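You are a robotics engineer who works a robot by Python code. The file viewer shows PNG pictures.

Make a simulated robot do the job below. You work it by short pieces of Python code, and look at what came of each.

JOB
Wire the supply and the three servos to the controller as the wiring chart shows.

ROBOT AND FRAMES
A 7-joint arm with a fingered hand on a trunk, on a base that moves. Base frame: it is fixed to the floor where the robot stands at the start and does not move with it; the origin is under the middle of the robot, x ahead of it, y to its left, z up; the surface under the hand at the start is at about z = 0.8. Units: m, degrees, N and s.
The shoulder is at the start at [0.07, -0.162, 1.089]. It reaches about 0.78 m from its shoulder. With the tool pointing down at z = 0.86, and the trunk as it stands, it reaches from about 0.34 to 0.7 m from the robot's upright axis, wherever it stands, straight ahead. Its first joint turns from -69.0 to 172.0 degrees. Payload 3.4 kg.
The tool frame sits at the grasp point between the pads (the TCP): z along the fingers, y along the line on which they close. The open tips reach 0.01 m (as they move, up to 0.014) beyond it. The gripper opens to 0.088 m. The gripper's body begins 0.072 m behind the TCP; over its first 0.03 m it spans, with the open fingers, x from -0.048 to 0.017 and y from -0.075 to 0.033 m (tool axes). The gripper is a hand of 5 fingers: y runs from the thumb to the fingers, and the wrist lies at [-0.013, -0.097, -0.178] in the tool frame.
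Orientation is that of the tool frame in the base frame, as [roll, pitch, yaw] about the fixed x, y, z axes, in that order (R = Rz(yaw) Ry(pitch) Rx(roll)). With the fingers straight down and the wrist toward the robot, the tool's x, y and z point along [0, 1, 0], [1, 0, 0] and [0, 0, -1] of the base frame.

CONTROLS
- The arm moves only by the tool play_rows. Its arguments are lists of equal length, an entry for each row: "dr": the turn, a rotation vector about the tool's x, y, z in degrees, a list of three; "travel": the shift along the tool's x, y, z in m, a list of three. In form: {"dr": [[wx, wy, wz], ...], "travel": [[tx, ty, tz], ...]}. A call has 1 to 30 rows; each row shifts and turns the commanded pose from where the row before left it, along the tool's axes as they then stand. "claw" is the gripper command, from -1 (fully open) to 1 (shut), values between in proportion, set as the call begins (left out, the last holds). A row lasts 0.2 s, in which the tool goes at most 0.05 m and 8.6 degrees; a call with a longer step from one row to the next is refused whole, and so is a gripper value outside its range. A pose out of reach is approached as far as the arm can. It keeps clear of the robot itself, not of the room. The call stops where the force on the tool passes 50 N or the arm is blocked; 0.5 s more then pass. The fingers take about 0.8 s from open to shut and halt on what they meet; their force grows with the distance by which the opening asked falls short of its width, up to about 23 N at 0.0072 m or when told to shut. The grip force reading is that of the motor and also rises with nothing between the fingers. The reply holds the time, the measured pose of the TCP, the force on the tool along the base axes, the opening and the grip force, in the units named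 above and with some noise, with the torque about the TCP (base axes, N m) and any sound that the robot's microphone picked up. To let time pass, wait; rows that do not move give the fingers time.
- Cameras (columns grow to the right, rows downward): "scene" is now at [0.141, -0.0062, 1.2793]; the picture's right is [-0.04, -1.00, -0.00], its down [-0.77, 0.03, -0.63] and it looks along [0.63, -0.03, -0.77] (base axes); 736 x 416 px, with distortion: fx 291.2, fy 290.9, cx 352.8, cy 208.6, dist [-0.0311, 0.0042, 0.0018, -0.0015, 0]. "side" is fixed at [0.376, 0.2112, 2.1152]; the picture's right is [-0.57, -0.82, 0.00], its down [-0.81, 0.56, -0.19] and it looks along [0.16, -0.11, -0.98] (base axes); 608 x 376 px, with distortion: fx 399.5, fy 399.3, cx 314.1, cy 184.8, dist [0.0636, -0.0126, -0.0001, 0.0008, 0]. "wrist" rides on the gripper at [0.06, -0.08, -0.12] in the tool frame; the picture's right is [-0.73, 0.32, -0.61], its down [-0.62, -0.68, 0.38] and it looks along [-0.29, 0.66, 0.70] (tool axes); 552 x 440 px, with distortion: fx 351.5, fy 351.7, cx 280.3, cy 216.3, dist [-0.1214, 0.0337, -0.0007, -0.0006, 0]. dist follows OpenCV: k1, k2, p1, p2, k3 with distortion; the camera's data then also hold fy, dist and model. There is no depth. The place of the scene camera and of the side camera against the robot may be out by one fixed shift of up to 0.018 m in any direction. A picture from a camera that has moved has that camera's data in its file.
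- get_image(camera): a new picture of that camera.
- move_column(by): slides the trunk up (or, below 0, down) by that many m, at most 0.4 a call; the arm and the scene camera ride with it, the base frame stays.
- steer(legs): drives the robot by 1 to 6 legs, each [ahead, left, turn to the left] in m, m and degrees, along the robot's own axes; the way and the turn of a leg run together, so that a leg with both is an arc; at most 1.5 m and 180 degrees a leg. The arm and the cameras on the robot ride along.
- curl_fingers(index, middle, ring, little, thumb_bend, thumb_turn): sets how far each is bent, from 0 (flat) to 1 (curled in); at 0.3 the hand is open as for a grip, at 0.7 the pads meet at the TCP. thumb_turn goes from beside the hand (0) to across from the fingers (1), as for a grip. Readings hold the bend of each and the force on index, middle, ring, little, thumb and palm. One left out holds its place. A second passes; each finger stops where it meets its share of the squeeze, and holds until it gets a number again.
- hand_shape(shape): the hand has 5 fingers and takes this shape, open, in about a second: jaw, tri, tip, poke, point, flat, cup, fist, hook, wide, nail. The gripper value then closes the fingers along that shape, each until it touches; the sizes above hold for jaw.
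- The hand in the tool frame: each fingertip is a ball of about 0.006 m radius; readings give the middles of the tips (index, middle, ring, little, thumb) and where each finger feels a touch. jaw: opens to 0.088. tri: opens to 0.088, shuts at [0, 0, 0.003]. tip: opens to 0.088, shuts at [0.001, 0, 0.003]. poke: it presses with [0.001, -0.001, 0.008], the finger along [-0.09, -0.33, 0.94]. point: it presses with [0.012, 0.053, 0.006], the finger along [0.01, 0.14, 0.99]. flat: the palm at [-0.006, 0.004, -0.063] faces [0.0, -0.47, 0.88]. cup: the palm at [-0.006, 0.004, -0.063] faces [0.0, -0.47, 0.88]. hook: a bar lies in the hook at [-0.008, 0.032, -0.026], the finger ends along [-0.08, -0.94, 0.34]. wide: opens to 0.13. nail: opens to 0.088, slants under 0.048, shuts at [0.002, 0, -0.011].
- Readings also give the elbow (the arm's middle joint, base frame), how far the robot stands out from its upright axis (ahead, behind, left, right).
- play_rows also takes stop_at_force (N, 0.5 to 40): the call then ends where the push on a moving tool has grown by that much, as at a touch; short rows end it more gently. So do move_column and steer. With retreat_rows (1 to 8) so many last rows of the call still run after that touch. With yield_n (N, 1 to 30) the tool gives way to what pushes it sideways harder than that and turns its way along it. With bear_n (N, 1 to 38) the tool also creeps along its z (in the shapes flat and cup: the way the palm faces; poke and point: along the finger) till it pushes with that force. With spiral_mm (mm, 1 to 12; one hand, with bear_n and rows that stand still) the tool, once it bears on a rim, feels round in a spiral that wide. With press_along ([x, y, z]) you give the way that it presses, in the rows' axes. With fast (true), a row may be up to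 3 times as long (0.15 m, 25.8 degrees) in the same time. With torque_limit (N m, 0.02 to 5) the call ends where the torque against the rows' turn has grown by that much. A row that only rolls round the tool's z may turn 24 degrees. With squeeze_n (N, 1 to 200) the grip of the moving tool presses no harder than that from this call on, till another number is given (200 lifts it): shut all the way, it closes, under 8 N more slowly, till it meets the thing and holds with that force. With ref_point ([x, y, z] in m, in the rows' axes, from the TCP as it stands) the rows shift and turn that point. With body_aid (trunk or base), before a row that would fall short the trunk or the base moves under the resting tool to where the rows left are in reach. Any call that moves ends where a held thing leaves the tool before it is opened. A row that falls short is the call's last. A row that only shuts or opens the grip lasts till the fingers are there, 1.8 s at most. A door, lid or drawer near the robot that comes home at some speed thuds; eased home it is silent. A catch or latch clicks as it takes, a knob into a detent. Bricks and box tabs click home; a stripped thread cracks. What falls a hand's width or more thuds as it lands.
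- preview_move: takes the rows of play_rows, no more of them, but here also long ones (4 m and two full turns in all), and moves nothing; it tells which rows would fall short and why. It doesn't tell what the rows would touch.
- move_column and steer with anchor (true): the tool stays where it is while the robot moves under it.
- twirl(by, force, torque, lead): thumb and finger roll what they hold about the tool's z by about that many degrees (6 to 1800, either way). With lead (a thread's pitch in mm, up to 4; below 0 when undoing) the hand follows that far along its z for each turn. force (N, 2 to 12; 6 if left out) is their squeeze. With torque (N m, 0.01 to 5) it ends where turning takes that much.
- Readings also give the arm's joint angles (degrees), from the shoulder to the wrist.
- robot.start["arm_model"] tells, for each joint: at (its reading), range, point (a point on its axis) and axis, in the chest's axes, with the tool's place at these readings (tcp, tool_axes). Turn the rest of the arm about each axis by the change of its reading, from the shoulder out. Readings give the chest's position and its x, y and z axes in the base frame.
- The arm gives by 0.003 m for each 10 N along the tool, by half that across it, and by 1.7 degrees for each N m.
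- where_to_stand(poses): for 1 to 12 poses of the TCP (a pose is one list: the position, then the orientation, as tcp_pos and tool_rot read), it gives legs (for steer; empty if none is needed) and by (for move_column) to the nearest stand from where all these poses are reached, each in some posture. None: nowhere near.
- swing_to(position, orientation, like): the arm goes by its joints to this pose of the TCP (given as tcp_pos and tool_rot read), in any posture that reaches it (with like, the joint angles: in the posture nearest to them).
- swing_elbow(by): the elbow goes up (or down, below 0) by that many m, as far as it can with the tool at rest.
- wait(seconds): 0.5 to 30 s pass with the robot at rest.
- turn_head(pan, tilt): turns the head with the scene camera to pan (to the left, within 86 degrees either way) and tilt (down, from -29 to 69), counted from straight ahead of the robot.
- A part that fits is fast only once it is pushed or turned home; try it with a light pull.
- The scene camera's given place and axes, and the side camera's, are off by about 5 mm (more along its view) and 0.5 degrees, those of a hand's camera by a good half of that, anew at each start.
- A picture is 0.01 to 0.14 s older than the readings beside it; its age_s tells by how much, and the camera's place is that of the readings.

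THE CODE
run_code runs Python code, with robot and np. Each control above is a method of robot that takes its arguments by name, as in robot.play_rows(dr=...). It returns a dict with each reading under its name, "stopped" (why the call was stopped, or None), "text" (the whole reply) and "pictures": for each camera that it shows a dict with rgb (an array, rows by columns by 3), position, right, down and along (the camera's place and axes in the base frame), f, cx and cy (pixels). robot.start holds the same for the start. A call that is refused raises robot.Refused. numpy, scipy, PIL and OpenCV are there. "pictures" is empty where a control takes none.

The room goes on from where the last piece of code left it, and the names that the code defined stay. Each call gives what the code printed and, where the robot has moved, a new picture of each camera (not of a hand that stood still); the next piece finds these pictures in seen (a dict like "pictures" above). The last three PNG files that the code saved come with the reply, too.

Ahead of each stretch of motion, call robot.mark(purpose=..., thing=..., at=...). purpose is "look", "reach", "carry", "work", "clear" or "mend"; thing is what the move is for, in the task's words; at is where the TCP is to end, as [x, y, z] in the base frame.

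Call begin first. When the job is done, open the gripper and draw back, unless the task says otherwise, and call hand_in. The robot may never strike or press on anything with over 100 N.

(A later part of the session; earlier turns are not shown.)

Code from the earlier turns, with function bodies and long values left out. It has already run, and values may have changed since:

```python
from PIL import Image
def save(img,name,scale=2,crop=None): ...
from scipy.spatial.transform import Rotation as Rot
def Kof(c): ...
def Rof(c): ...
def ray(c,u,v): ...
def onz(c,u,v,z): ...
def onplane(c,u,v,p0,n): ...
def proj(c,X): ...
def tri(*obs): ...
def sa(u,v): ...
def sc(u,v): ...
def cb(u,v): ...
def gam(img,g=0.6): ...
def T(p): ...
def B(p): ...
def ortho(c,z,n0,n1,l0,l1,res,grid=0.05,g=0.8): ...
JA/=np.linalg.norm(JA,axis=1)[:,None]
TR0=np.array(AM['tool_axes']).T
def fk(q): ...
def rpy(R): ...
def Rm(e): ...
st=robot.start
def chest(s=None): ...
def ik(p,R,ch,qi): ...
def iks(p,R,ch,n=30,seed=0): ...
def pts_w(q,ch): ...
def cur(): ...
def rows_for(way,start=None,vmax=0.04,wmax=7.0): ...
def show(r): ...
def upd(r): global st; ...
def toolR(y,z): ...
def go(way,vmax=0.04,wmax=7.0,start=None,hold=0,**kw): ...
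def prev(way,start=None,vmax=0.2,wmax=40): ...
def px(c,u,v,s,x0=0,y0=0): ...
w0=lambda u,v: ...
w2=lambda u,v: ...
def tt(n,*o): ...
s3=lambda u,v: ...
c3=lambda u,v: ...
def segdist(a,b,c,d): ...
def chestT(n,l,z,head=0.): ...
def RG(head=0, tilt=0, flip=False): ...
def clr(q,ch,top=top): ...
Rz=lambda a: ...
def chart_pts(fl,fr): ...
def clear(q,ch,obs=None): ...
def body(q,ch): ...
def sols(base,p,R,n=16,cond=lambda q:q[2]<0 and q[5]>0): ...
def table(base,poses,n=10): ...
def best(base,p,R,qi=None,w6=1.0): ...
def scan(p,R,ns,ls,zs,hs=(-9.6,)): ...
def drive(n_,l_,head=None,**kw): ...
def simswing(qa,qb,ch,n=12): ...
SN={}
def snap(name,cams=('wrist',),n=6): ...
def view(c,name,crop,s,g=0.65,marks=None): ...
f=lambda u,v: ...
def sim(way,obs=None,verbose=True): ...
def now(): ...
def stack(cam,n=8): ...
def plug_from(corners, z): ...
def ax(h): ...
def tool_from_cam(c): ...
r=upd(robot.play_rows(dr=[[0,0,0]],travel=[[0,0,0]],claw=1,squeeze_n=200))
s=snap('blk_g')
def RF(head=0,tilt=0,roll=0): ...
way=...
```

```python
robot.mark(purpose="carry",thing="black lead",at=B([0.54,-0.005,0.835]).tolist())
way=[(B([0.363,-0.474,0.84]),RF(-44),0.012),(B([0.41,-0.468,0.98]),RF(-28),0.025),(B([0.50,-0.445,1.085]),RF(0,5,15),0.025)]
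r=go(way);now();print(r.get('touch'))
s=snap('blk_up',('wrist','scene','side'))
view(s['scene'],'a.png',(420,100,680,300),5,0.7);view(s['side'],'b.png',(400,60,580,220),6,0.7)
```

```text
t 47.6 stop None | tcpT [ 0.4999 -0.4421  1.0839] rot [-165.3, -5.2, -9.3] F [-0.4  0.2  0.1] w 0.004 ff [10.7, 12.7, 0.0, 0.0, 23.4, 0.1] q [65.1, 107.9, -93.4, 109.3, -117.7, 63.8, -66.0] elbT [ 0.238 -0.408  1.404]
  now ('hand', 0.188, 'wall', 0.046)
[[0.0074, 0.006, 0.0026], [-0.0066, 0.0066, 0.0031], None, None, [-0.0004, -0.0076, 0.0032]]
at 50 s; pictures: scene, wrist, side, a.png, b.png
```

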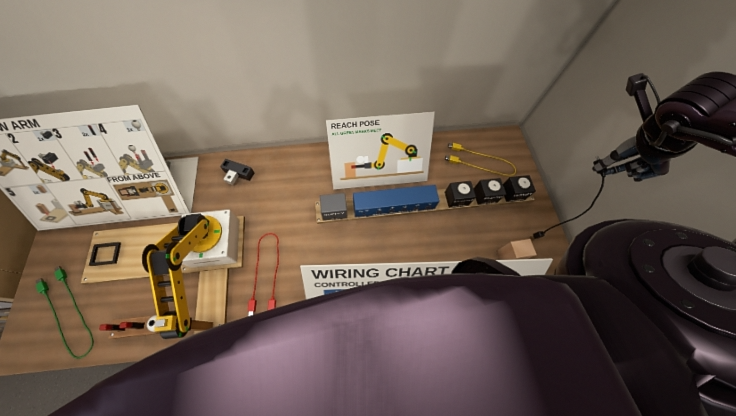

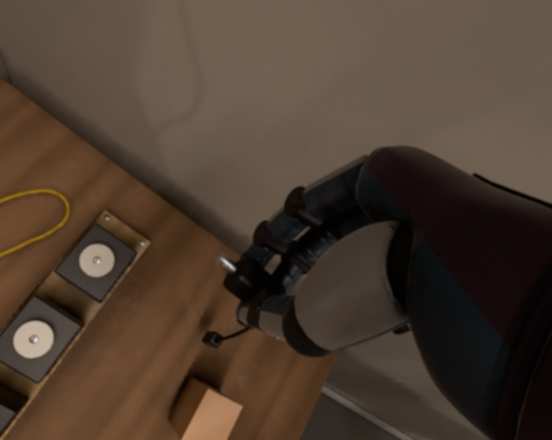

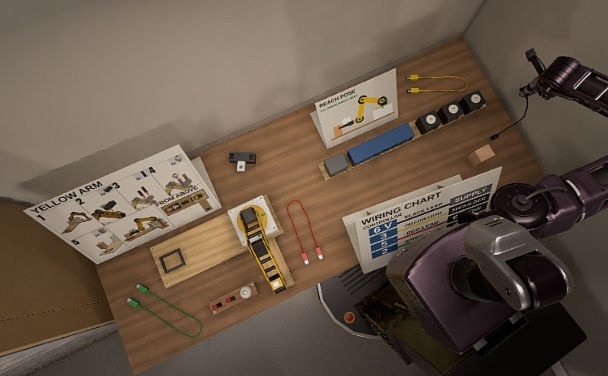

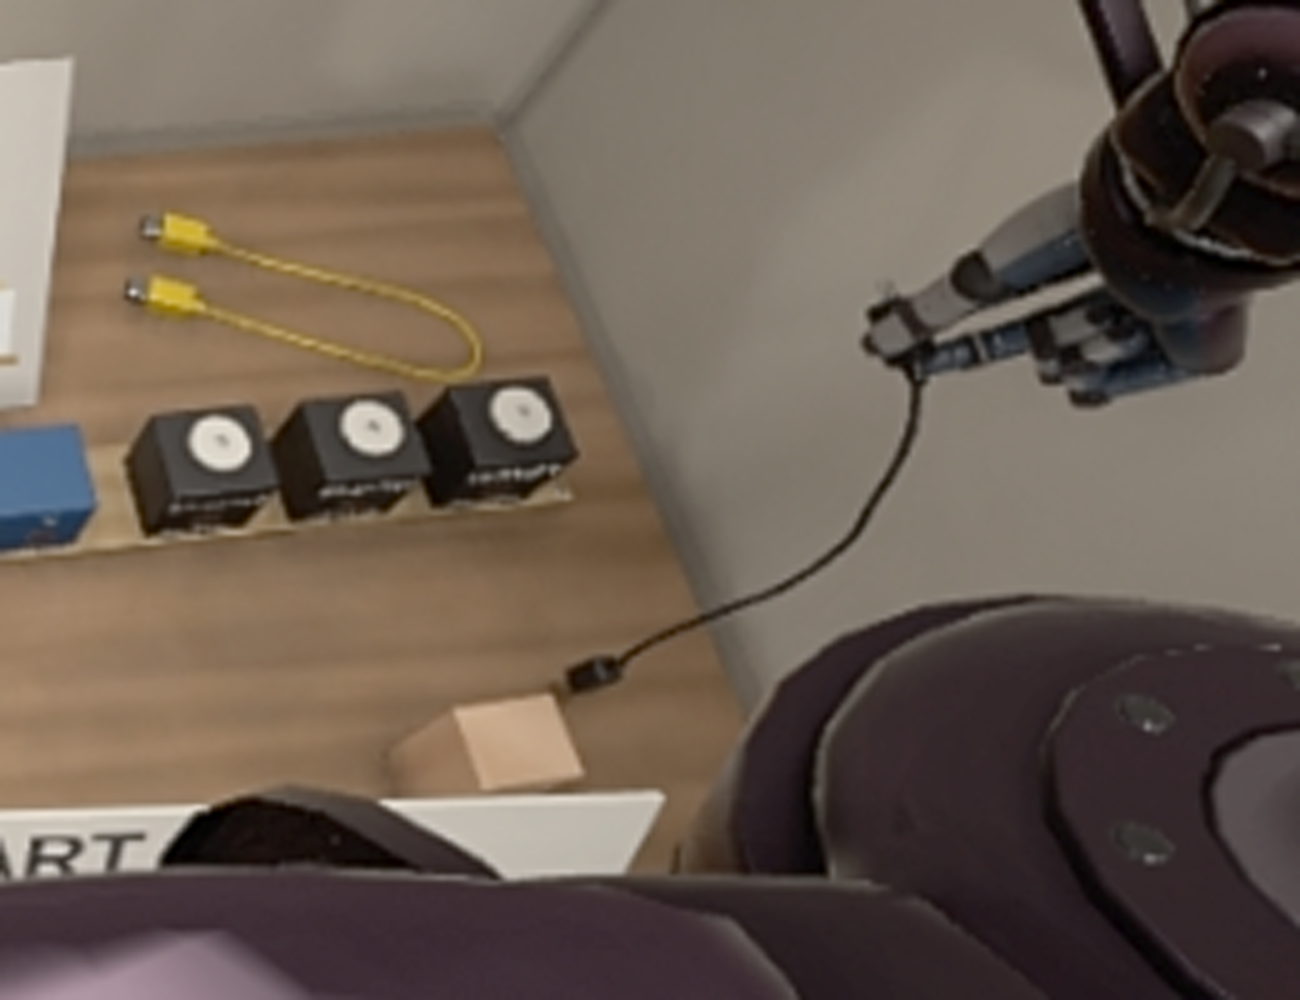

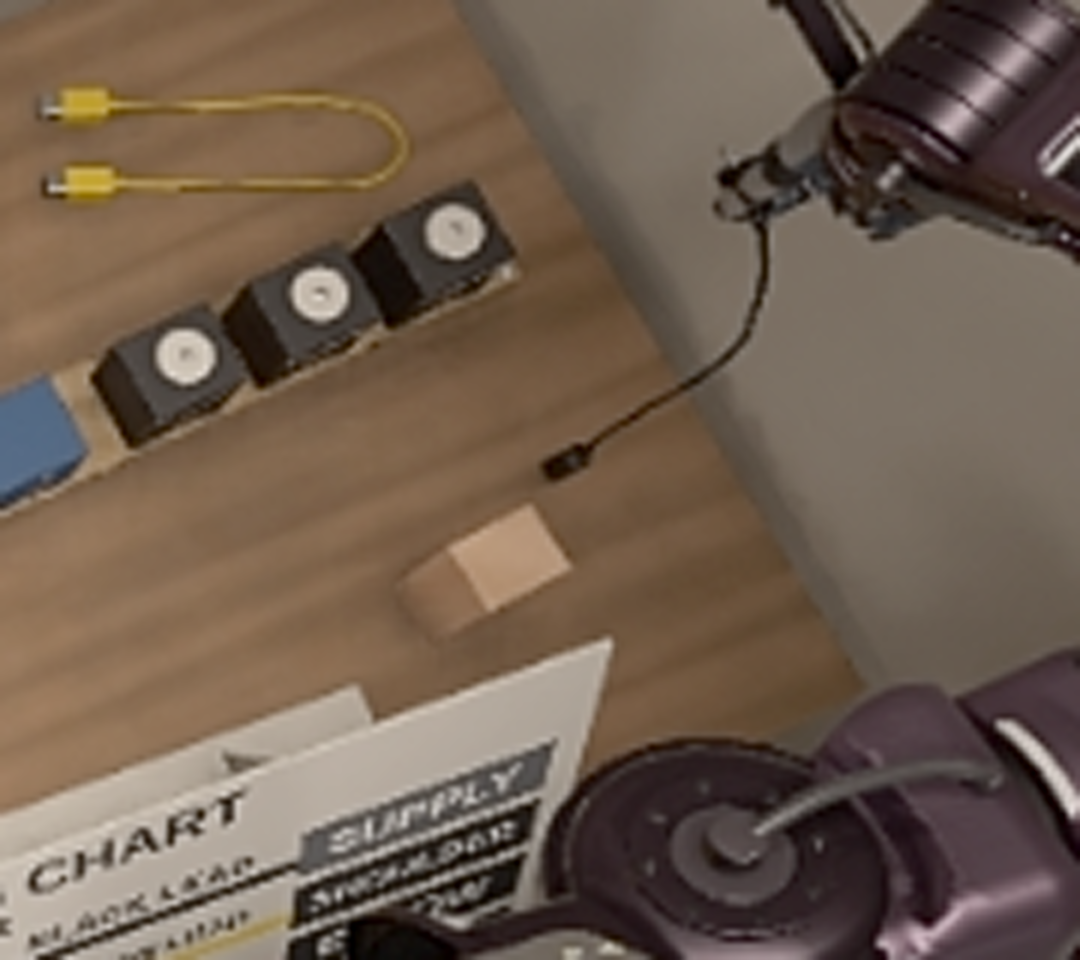

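```python
s=SN['blk_up']
tt('free plug',px(s['scene'],592,675,5,420,100),(s['wrist'],212,339.5))
tt('free plug',px(s['side'],566,463,6,400,60),(s['wrist'],212,339.5))
tt('free plug',px(s['side'],566,463,6,400,60),px(s['scene'],592,675,5,420,100))
way=[(B([0.55,-0.41,1.09]),RF(0,8,22)),(B([0.56,-0.2,1.09]),RF(0,10,30)),(B([0.57,0.03,1.09]),RF(0,10,30))]
sim(way);prev(way)
```

```text
free plug [ 0.4544 -0.4282  0.8733] [0.0018, 0.0018]
free plug [ 0.4533 -0.4281  0.8625] [0.0039, 0.0039]
free plug [ 0.452  -0.4118  0.891 ] [0.0026, 0.0026]
  sim [ 0.55 -0.41  1.09] [  68.  102.  -91.  104. -110.   64.  -69.] [ 0.27 -0.41  1.39] ('hand', 0.207, 'wall', 0.072)
  sim [ 0.56 -0.2   1.09] [  69.   86.  -89.  130. -117.   76.  -31.] [ 0.35 -0.4   1.36] ('hand', 0.169, 'wall', 0.105)
  sim [0.57 0.03 1.09] [  91.   38. -112.  125. -110.   81.   12.] [ 0.53 -0.22  1.37] ('hand', 0.161, 'wall', 0.277)
  worst ('hand', 0.161) wall 0.072
every row is in reach
fingertips at the last pose, as now bent (base frame): [[0.578, -0.075, 1.087], [0.561, -0.072, 1.083], [0.535, -0.087, 1.137], [0.524, -0.087, 1.138], [0.57, -0.056, 1.095]]
at 50 s; pictures: scene, wrist, side
```

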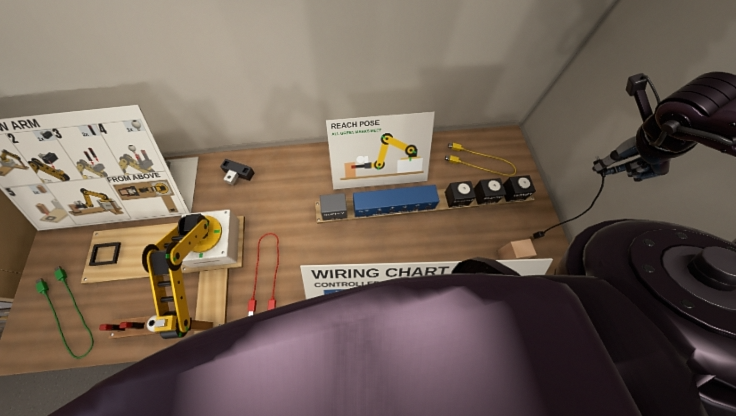

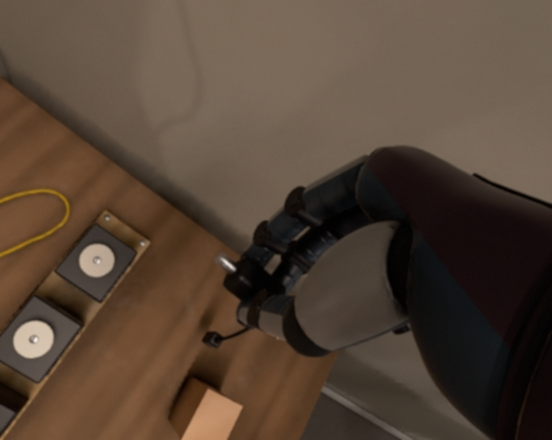

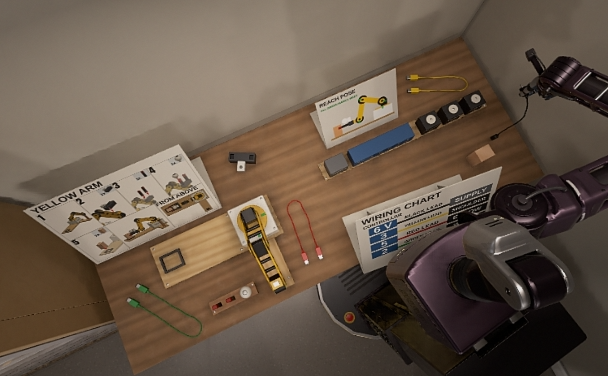

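```python
way=[(B([0.545,-0.41,1.09]),RF(0,8,22)),(B([0.555,-0.2,1.085]),RF(0,10,30)),(B([0.56,0.02,1.075]),RF(0,10,30))]
r=go(way,vmax=0.03);now()
snap('blk_c1')
r=drive(0.15,0.15)
s=snap('blk_c2',('wrist','scene','side'))
view(s['scene'],'a.png',(280,100,540,300),5,0.7);view(s['wrist'],'b.png',(0,0,552,440),2.5,0.7)
```

```text
t 54.4 stop None | tcpT [0.5594 0.0203 1.0752] rot [-149.6, -9.9, -9.7] F [-0.3  0.2  0.1] w 0.0035 ff [11.4, 12.8, 0.1, 0.1, 24.0, 0.1] q [89.5, 38.0, -118.3, 125.9, -116.6, 76.2, 14.7] elbT [ 0.532 -0.222  1.381]
  now ('hand', 0.147, 'wall', 0.276)
t 59.8 stop None | tcpT [0.5581 0.1201 1.0753] rot [-149.6, -9.9, -9.7] F [ 0.7  0.3 -0.6] w 0.0015 ff [18.6, 0.0, 0.0, 0.1, 18.4, 0.0] q [89.5, 38.1, -118.4, 125.9, -116.7, 76.1, 14.6] elbT [ 0.529 -0.125  1.383]
base [0.1503 0.1505 0.    ] 0.1
at 63 s; pictures: scene, wrist, side, a.png, b.png
```

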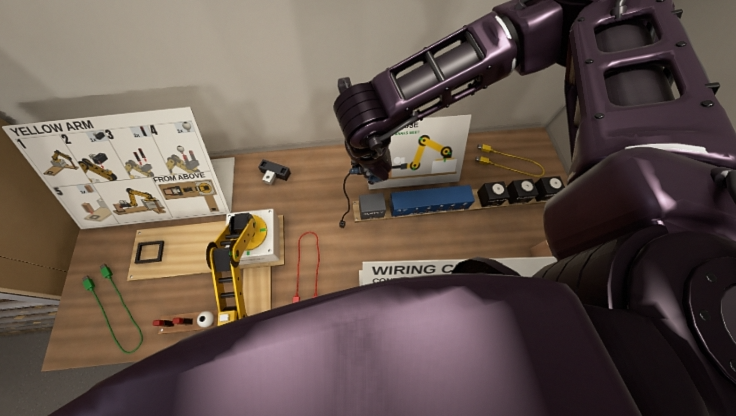

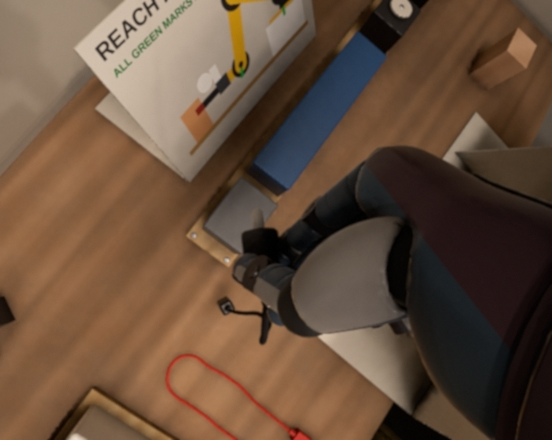

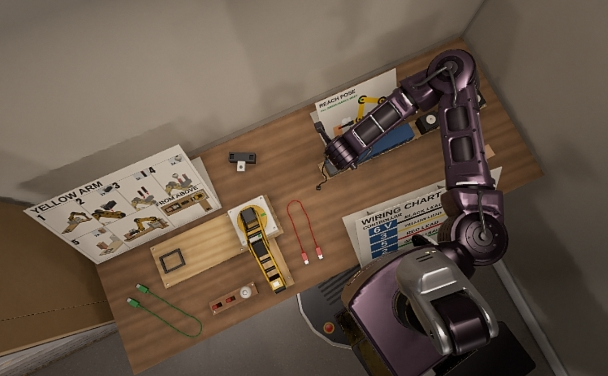

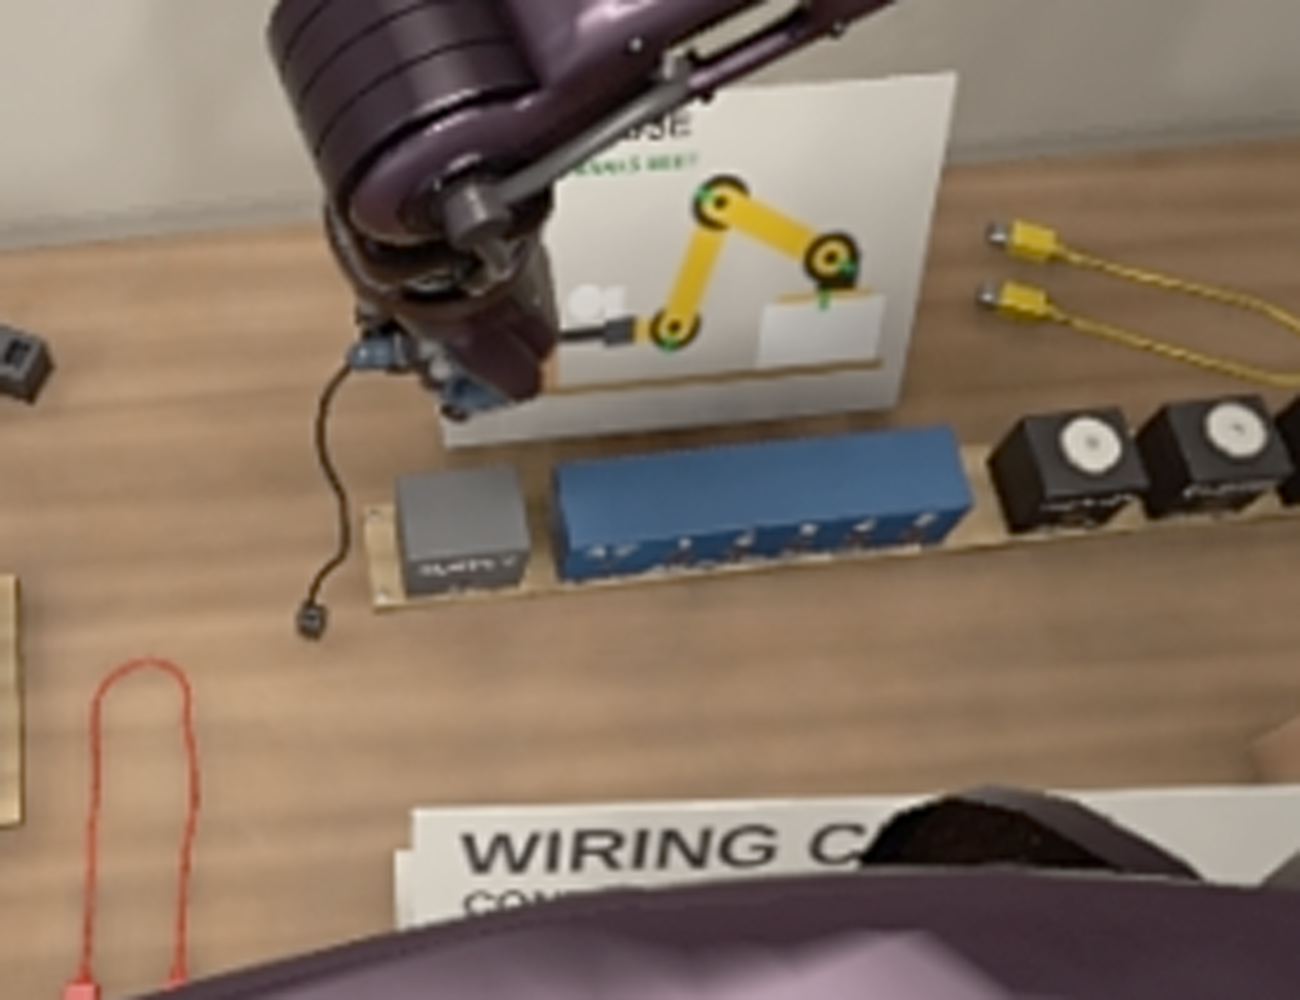

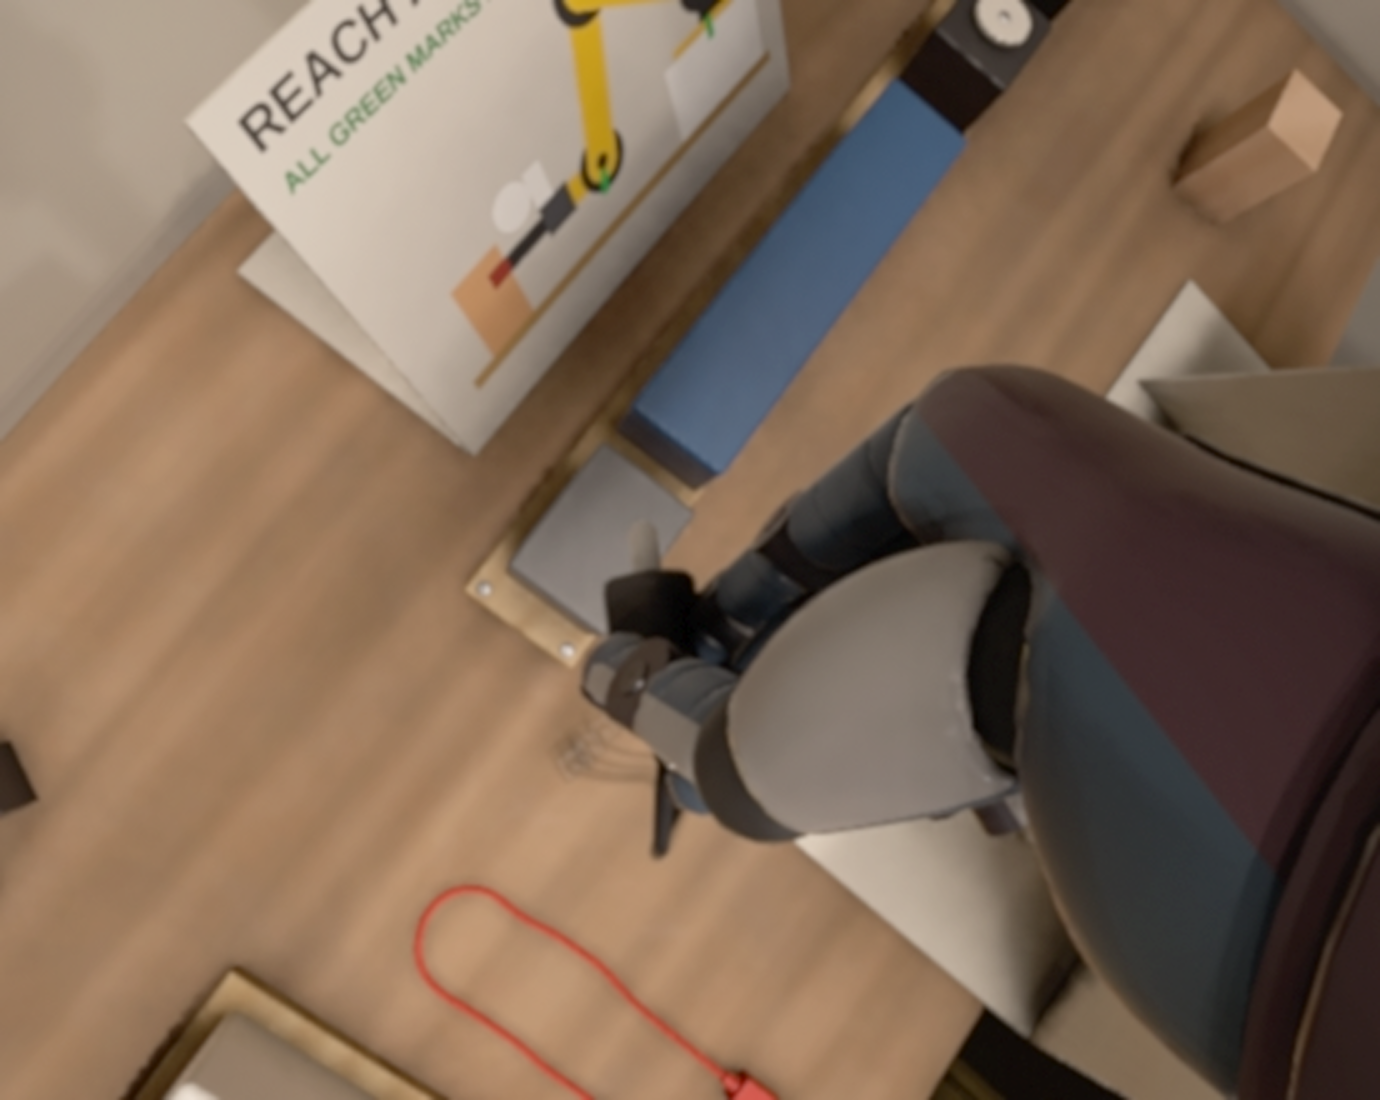

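```python
print(st['fingertips'],st.get('touch'))
s=SN['blk_c2'];c=robot.get_image(camera='wrist')['pictures']['wrist']
wv=view(c,'a.png',(190,180,350,360),7,0.5)
tt('free',px(s['scene'],311,620,5,280,100),px(s['wrist'],570,755,2.5))
way=[(B([0.56,0.11,1.035]),RF(0,10,28)),(B([0.515,0.10,0.985]),RF(5,5,20)),(B([0.495,0.06,0.91]),RF(15,0,10)),(B([0.505,0.02,0.835]),RF(25,0,0)),(B([0.505,0.02,0.812]),RF(25,0,0))]
sim(way);prev(way)
scan([0.505,0.02,0.81],RF(-35),(0.15,),(0.15,),(1.38,),(0,))
```

```text
[[-0.0003, 0.0142, 0.0041], [-0.0088, -0.0075, -0.0041], [-0.0211, -0.0045, -0.0552], [-0.0312, -0.0045, -0.0588], [0.0127, 0.002, -0.0005]] [[0.0012, 0.0145, 0.0021], None, None, None, [0.0091, 0.0032, -0.0005]]
free [0.5367 0.1533 0.8721] [0.0011, 0.0011]
  sim [0.56  0.11  1.035] [  85.   37. -121.  121. -122.   75.   15.] [ 0.53 -0.12  1.36] ('hand', 0.126, 'wall', 0.383)
  sim [0.515 0.1   0.985] [  78.   30. -126.  119. -123.   78.   16.] [ 0.54 -0.09  1.33] ('hand', 0.082, 'wall', 0.413)
  sim [0.495 0.06  0.91 ] [  70.   25. -134.  107. -127.   78.    8.] [ 0.53 -0.06  1.28] ('fore2', 0.055, 'wall', 0.437)
  sim [0.505 0.02  0.835] [  60.   18. -142.   89. -135.   75.    3.] [ 0.51 -0.03  1.23] ('fore2', 0.048, 'wall', 0.466)
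  sim [0.505 0.02  0.812] [  57.   16. -141.   82. -135.   73.    1.] [ 0.5  -0.03  1.21] ('fore2', 0.055, 'wall', 0.473)
  worst ('fore2', 0.041) wall 0.383
every row is in reach
fingertips at the last pose, as now bent (base frame): [[0.505, -0.079, 0.809], [0.491, -0.06, 0.817], [0.48, -0.067, 0.868], [0.47, -0.07, 0.872], [0.513, -0.063, 0.814]]
(0.15, 0.15, 1.38, 0)  [  64.   11. -147.   67.  -79.   60.   15.] [0.51 0.   1.23] ('fing', 0.069, 'wall', 0.503)
at 63 s; pictures: scene, wrist, side, a.png
```

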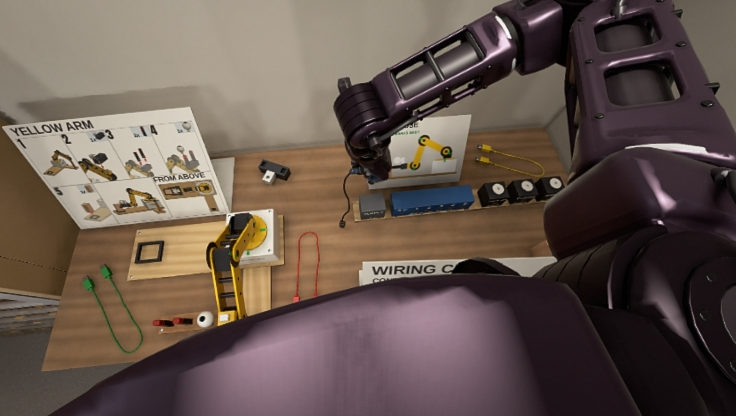

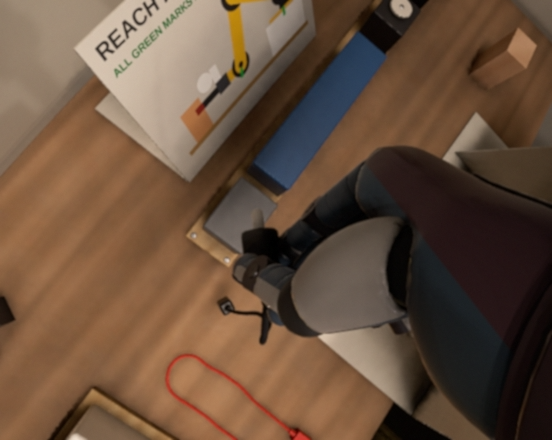

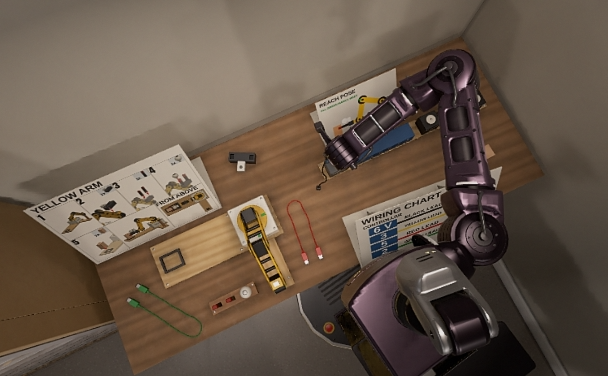

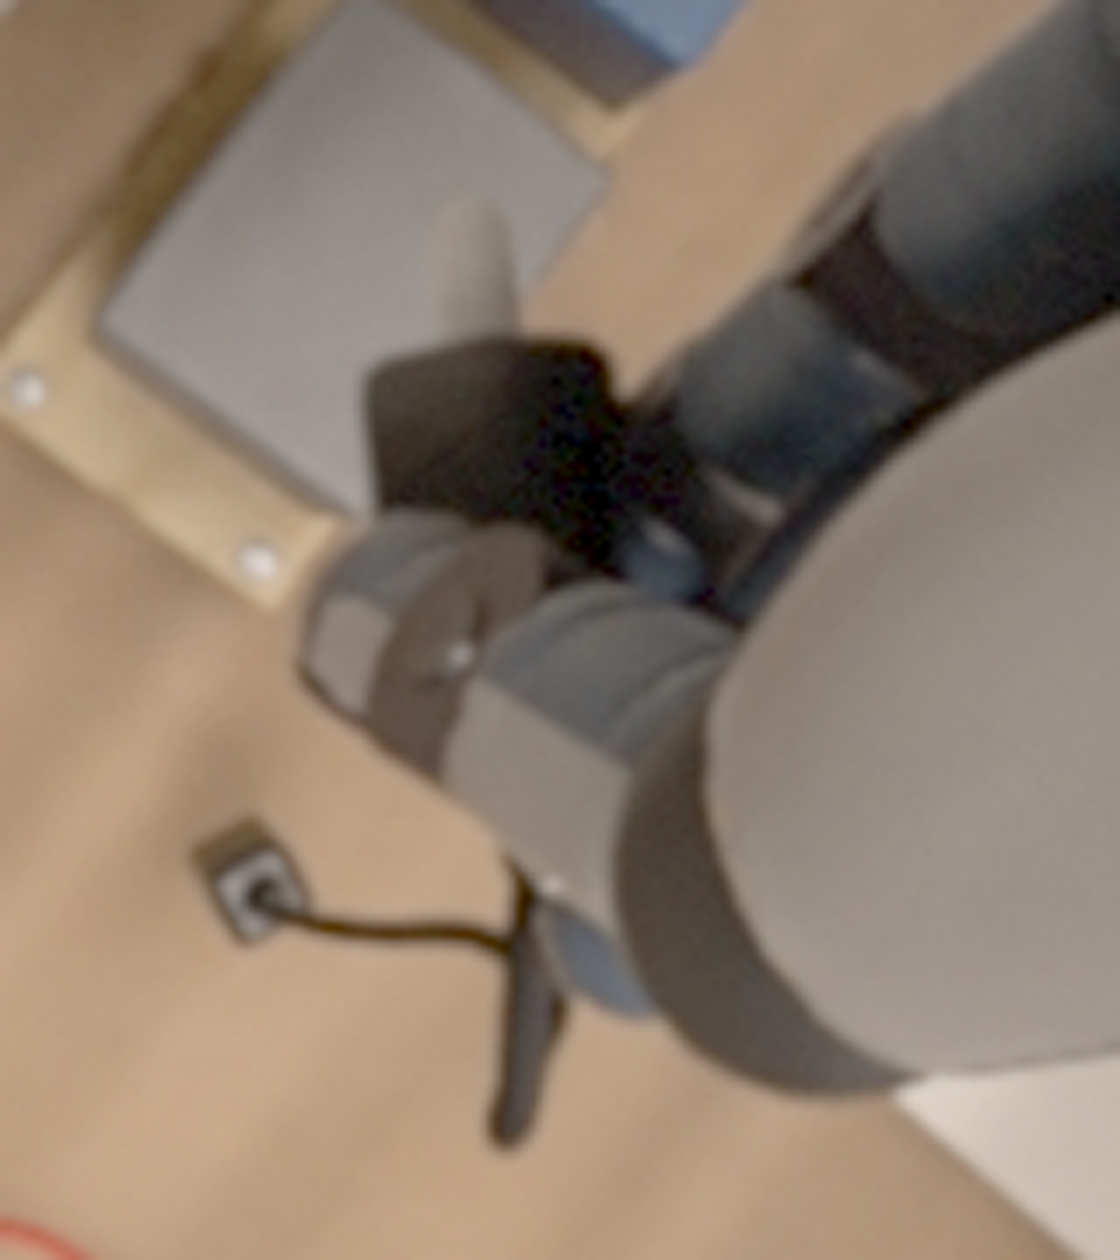

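```python
robot.mark(purpose="mend",thing="black lead",at=B([0.50,0.02,0.812]).tolist())
way=[(B([0.545,0.10,1.03]),RF(3,10,28),0.012),(B([0.505,0.085,0.985]),RF(5,5,20),0.012),(B([0.485,0.05,0.91]),RF(15,0,10),0.015),(B([0.495,0.02,0.84]),RF(25,0,0),0.015)]
sim(way,verbose=False)
r=go(way);now()
s=snap('blk_c3',('wrist','scene'),4)
view(s['scene'],'a.png',(290,150,470,290),7,0.7);view(s['wrist'],'b.png',(0,0,552,440),2.5,0.7)
```

```text
worst ('fore2', 0.032) wall 0.372
t 68.3 stop None | tcpT [0.4949 0.0199 0.8414] rot [-179.9, 0.2, 15.4] F [-0.1  0.1  0.6] w 0.0 ff [17.5, 0.0, 0.1, 0.0, 31.9, 0.0] q [63.8, 16.5, -145.7, 94.0, -132.9, 75.3, 7.2] elbT [ 0.515 -0.027  1.236]
  now ('fore2', 0.037, 'wall', 0.475)
at 69 s; pictures: scene, wrist, side, a.png, b.png
```

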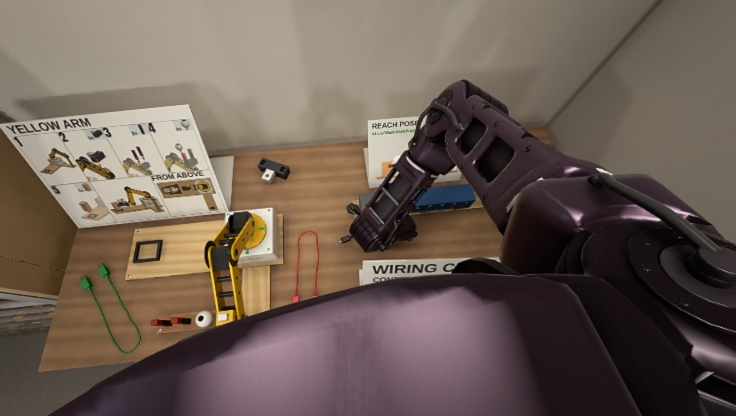

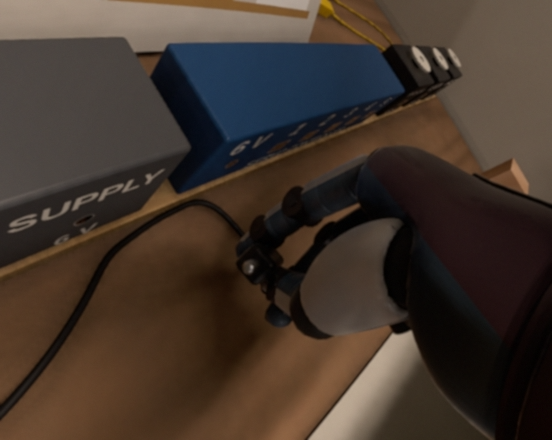

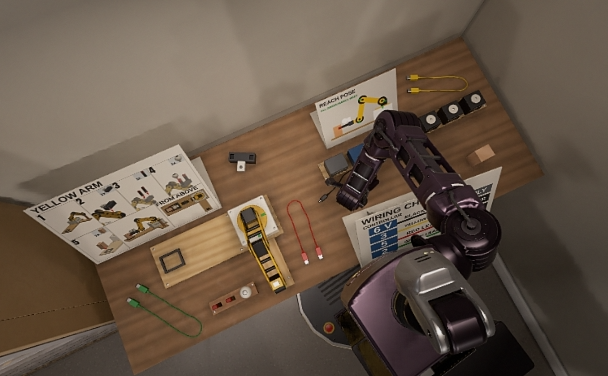

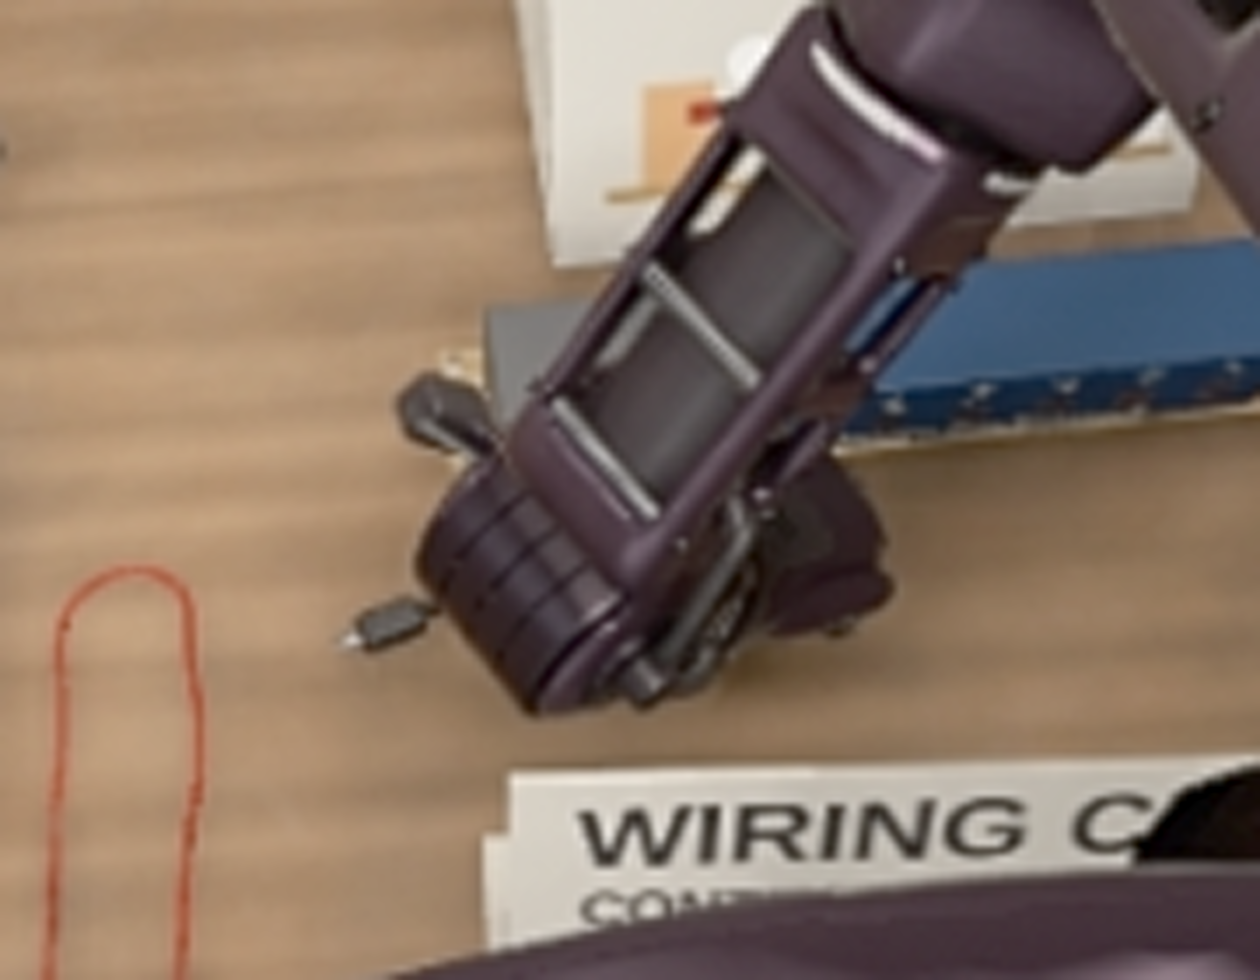

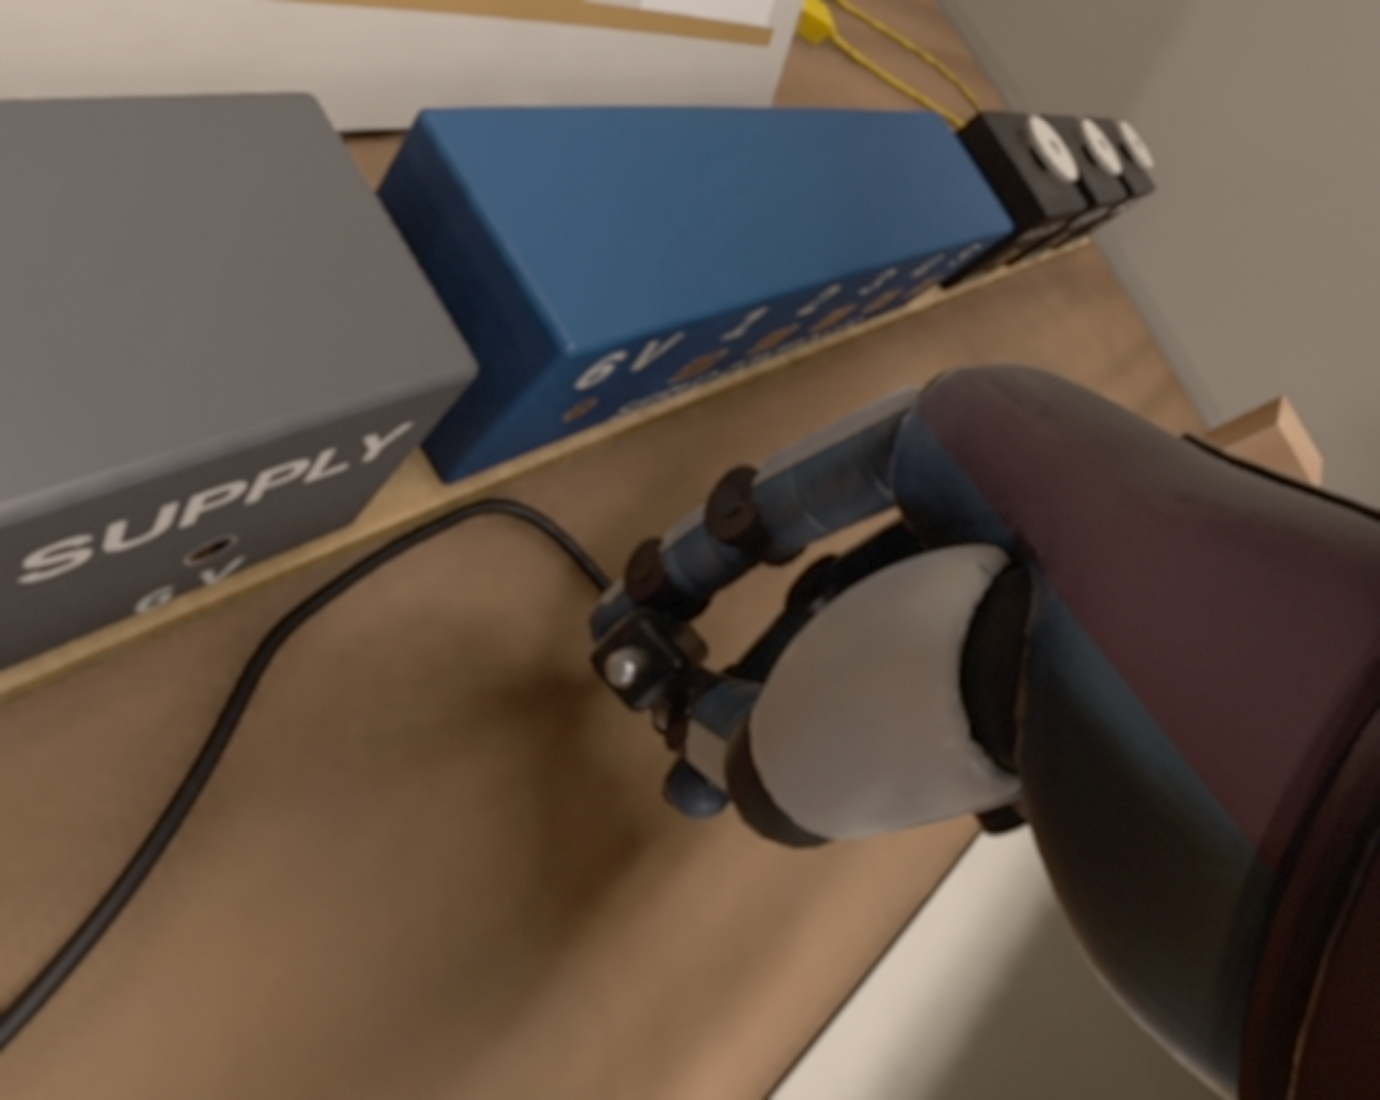

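```python
print(st['fingertips'],st.get('touch'),st['bend'])
s=SN['blk_c3']
view(s['wrist'],'a.png',(200,190,360,350),7,0.5)
Image.fromarray(ortho(s['wrist'],0.803,0.38,0.62,-0.15,0.17,0.0003,0.02,0.6)).save('b.png')
for h in (-60,-90): scan([0.48,-0.08,0.81],RF(h),(0.15,),(0.15,),(1.38,),(0,))
for h in (60,90,115): scan([0.50,0.165,0.81],RF(h),(0.15,),(0.15,0.3),(1.38,),(0,))
```

```text
[[0.0144, 0.0124, 0.005], [-0.008, -0.009, -0.0025], [-0.0211, -0.0045, -0.0552], [-0.0312, -0.0045, -0.0588], [-0.0021, 0.0037, -0.0023]] [[0.0132, 0.0137, 0.0], None, None, None, [-0.0014, 0.0047, -0.0028]] [0.6, 0.76, 1.0, 1.0, 0.76, 1.0]
(0.15, 0.15, 1.38, 0)  [  64.   28. -147.   69.  -70.   52.   15.] [ 0.5  -0.09  1.24] ('hand', 0.111, 'wall', 0.414)
(0.15, 0.15, 1.38, 0)  [  63.   32. -147.   62.  -44.   51.   15.] [ 0.5  -0.1   1.24] ('fing', 0.1, 'wall', 0.395)
(0.15, 0.15, 1.38, 0)  [  59.   -2. -147.   82. -142.   75.  -13.] [0.49 0.07 1.2 ] ('fore2', 0.033, 'wall', 0.504)
(0.15, 0.3, 1.38, 0)  [  58.   23. -147.   95. -164.   74.  -12.] [0.49 0.09 1.21] ('fore2', 0.035, 'wall', 0.587)
(0.15, 0.15, 1.38, 0) ERR [  59.    5. -147.   88. -164.   70.  -31.] [0.5  0.04 1.2 ] ('fore2', 0.02, 'wall', 0.504)
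(0.15, 0.3, 1.38, 0) ERR [  62.   24. -147.   95. -164.   64.  -40.] [0.51 0.09 1.23] ('fore2', 0.054, 'wall', 0.586)
(0.15, 0.15, 1.38, 0) ERR [  64.    6. -147.   88. -164.   56.  -53.] [0.51 0.03 1.22] ('fore2', 0.039, 'wall', 0.504)
(0.15, 0.3, 1.38, 0)  [ -18.   28.  -19.   94. -164.   31. -172.] [0.21 0.01 1.11] ('fore2', -0.043, 'wall', 0.507)
at 69 s; pictures: a.png, b.png
```

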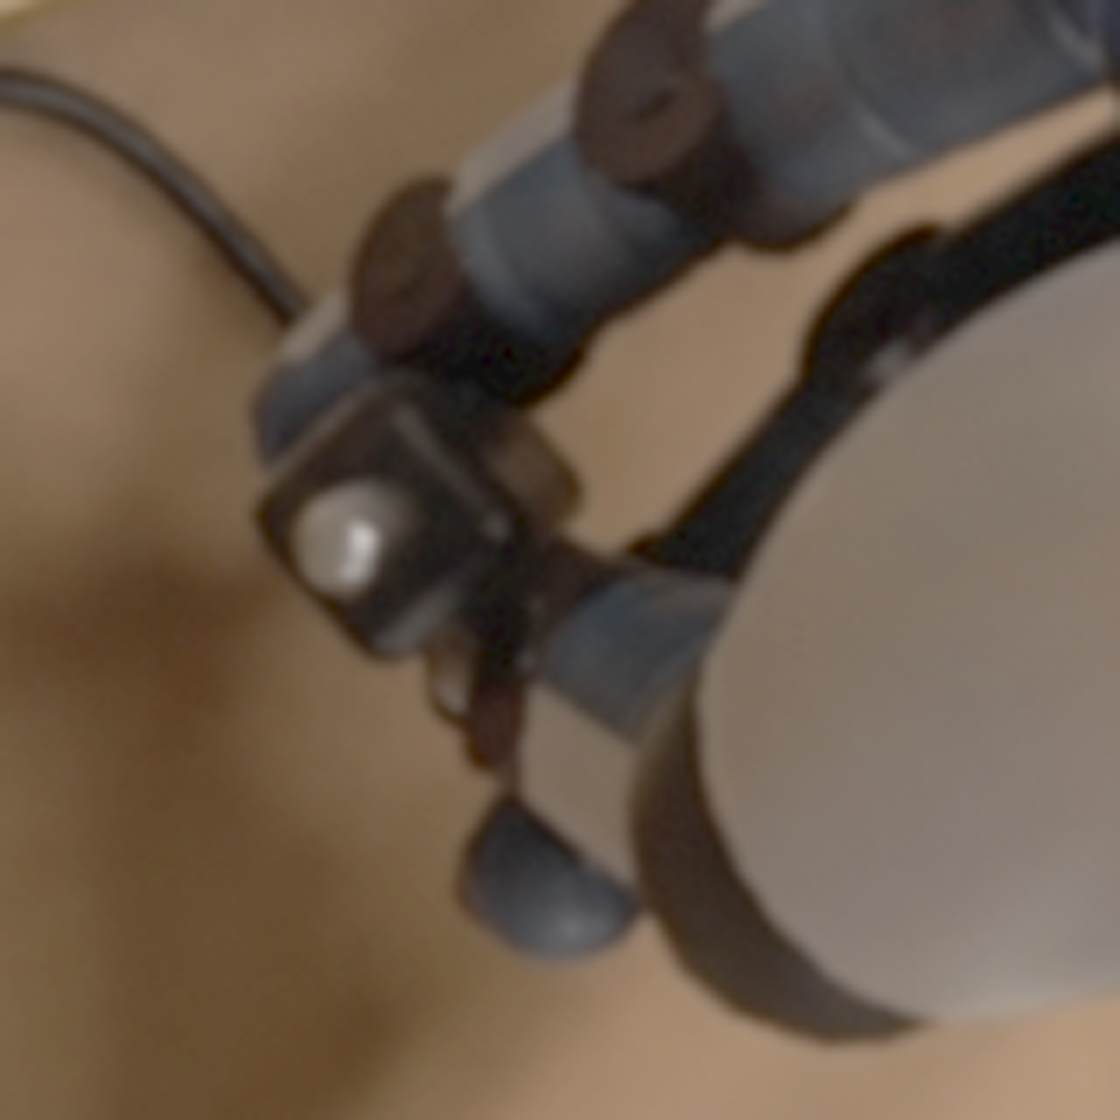

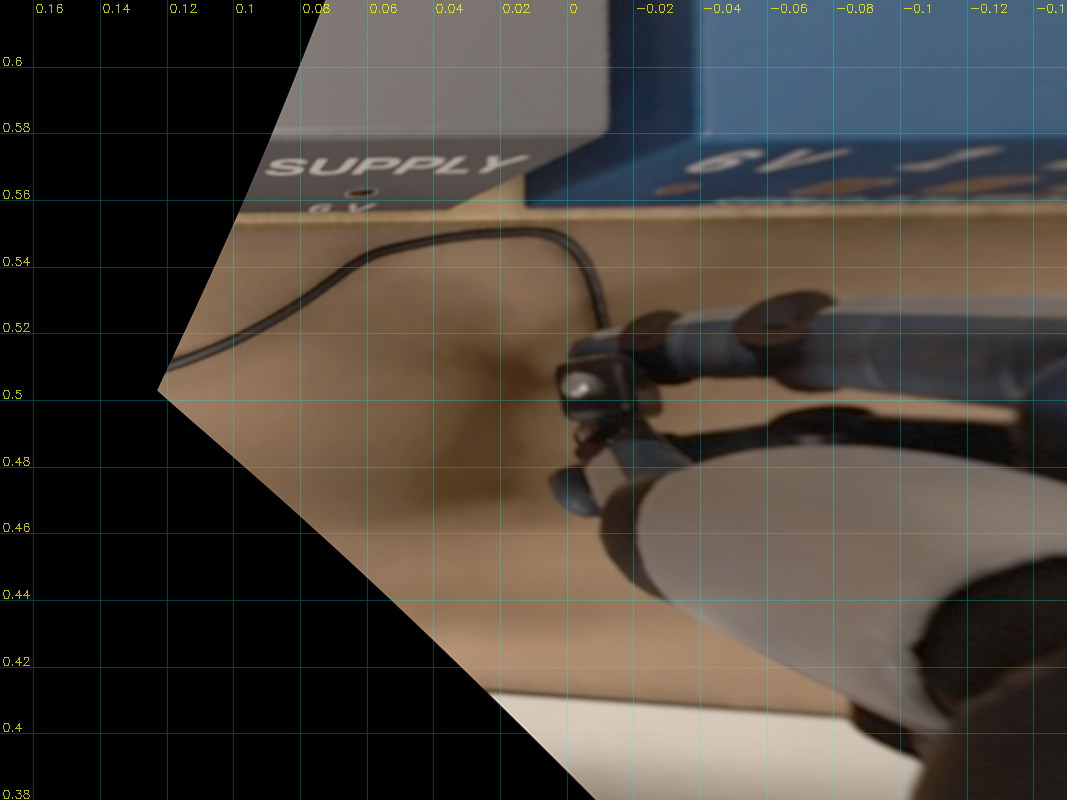

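```python
robot.mark(purpose="mend",thing="black lead",at=B([0.48,-0.115,0.82]).tolist())
way=[(B([0.465,-0.05,0.845]),RF(-5),0.012),(B([0.48,-0.118,0.83]),RF(-15),0.01)]
sim(way,verbose=False)
r=go(way);now();print(r['fingertips'],r.get('touch'))
s=snap('blk_c4',('wrist','scene'),4)
view(s['scene'],'a.png',(290,150,470,290),7,0.7);view(s['wrist'],'b.png',(0,0,552,440),2.5,0.7)
```

```text
worst ('fore2', 0.042) wall 0.371
t 72.2 stop None | tcpT [ 0.4785 -0.1156  0.8291] rot [180.0, -0.1, -24.6] F [0.1 0.4 0.5] w 0.0 ff [18.1, 0.1, 0.1, 0.0, 32.5, 0.0] q [60.1, 39.5, -135.3, 89.3, -121.3, 68.3, 11.6] elbT [ 0.481 -0.142  1.241]
  now ('fore2', 0.088, 'wall', 0.358)
[[0.0144, 0.0124, 0.005], [-0.008, -0.009, -0.0025], [-0.0211, -0.0045, -0.0552], [-0.0312, -0.0045, -0.0588], [-0.0021, 0.0037, -0.0023]] [[0.0127, 0.0137, 0.0], None, None, None, [-0.0013, 0.0036, -0.0029]]
at 72 s; pictures: scene, wrist, side, a.png, b.png
```

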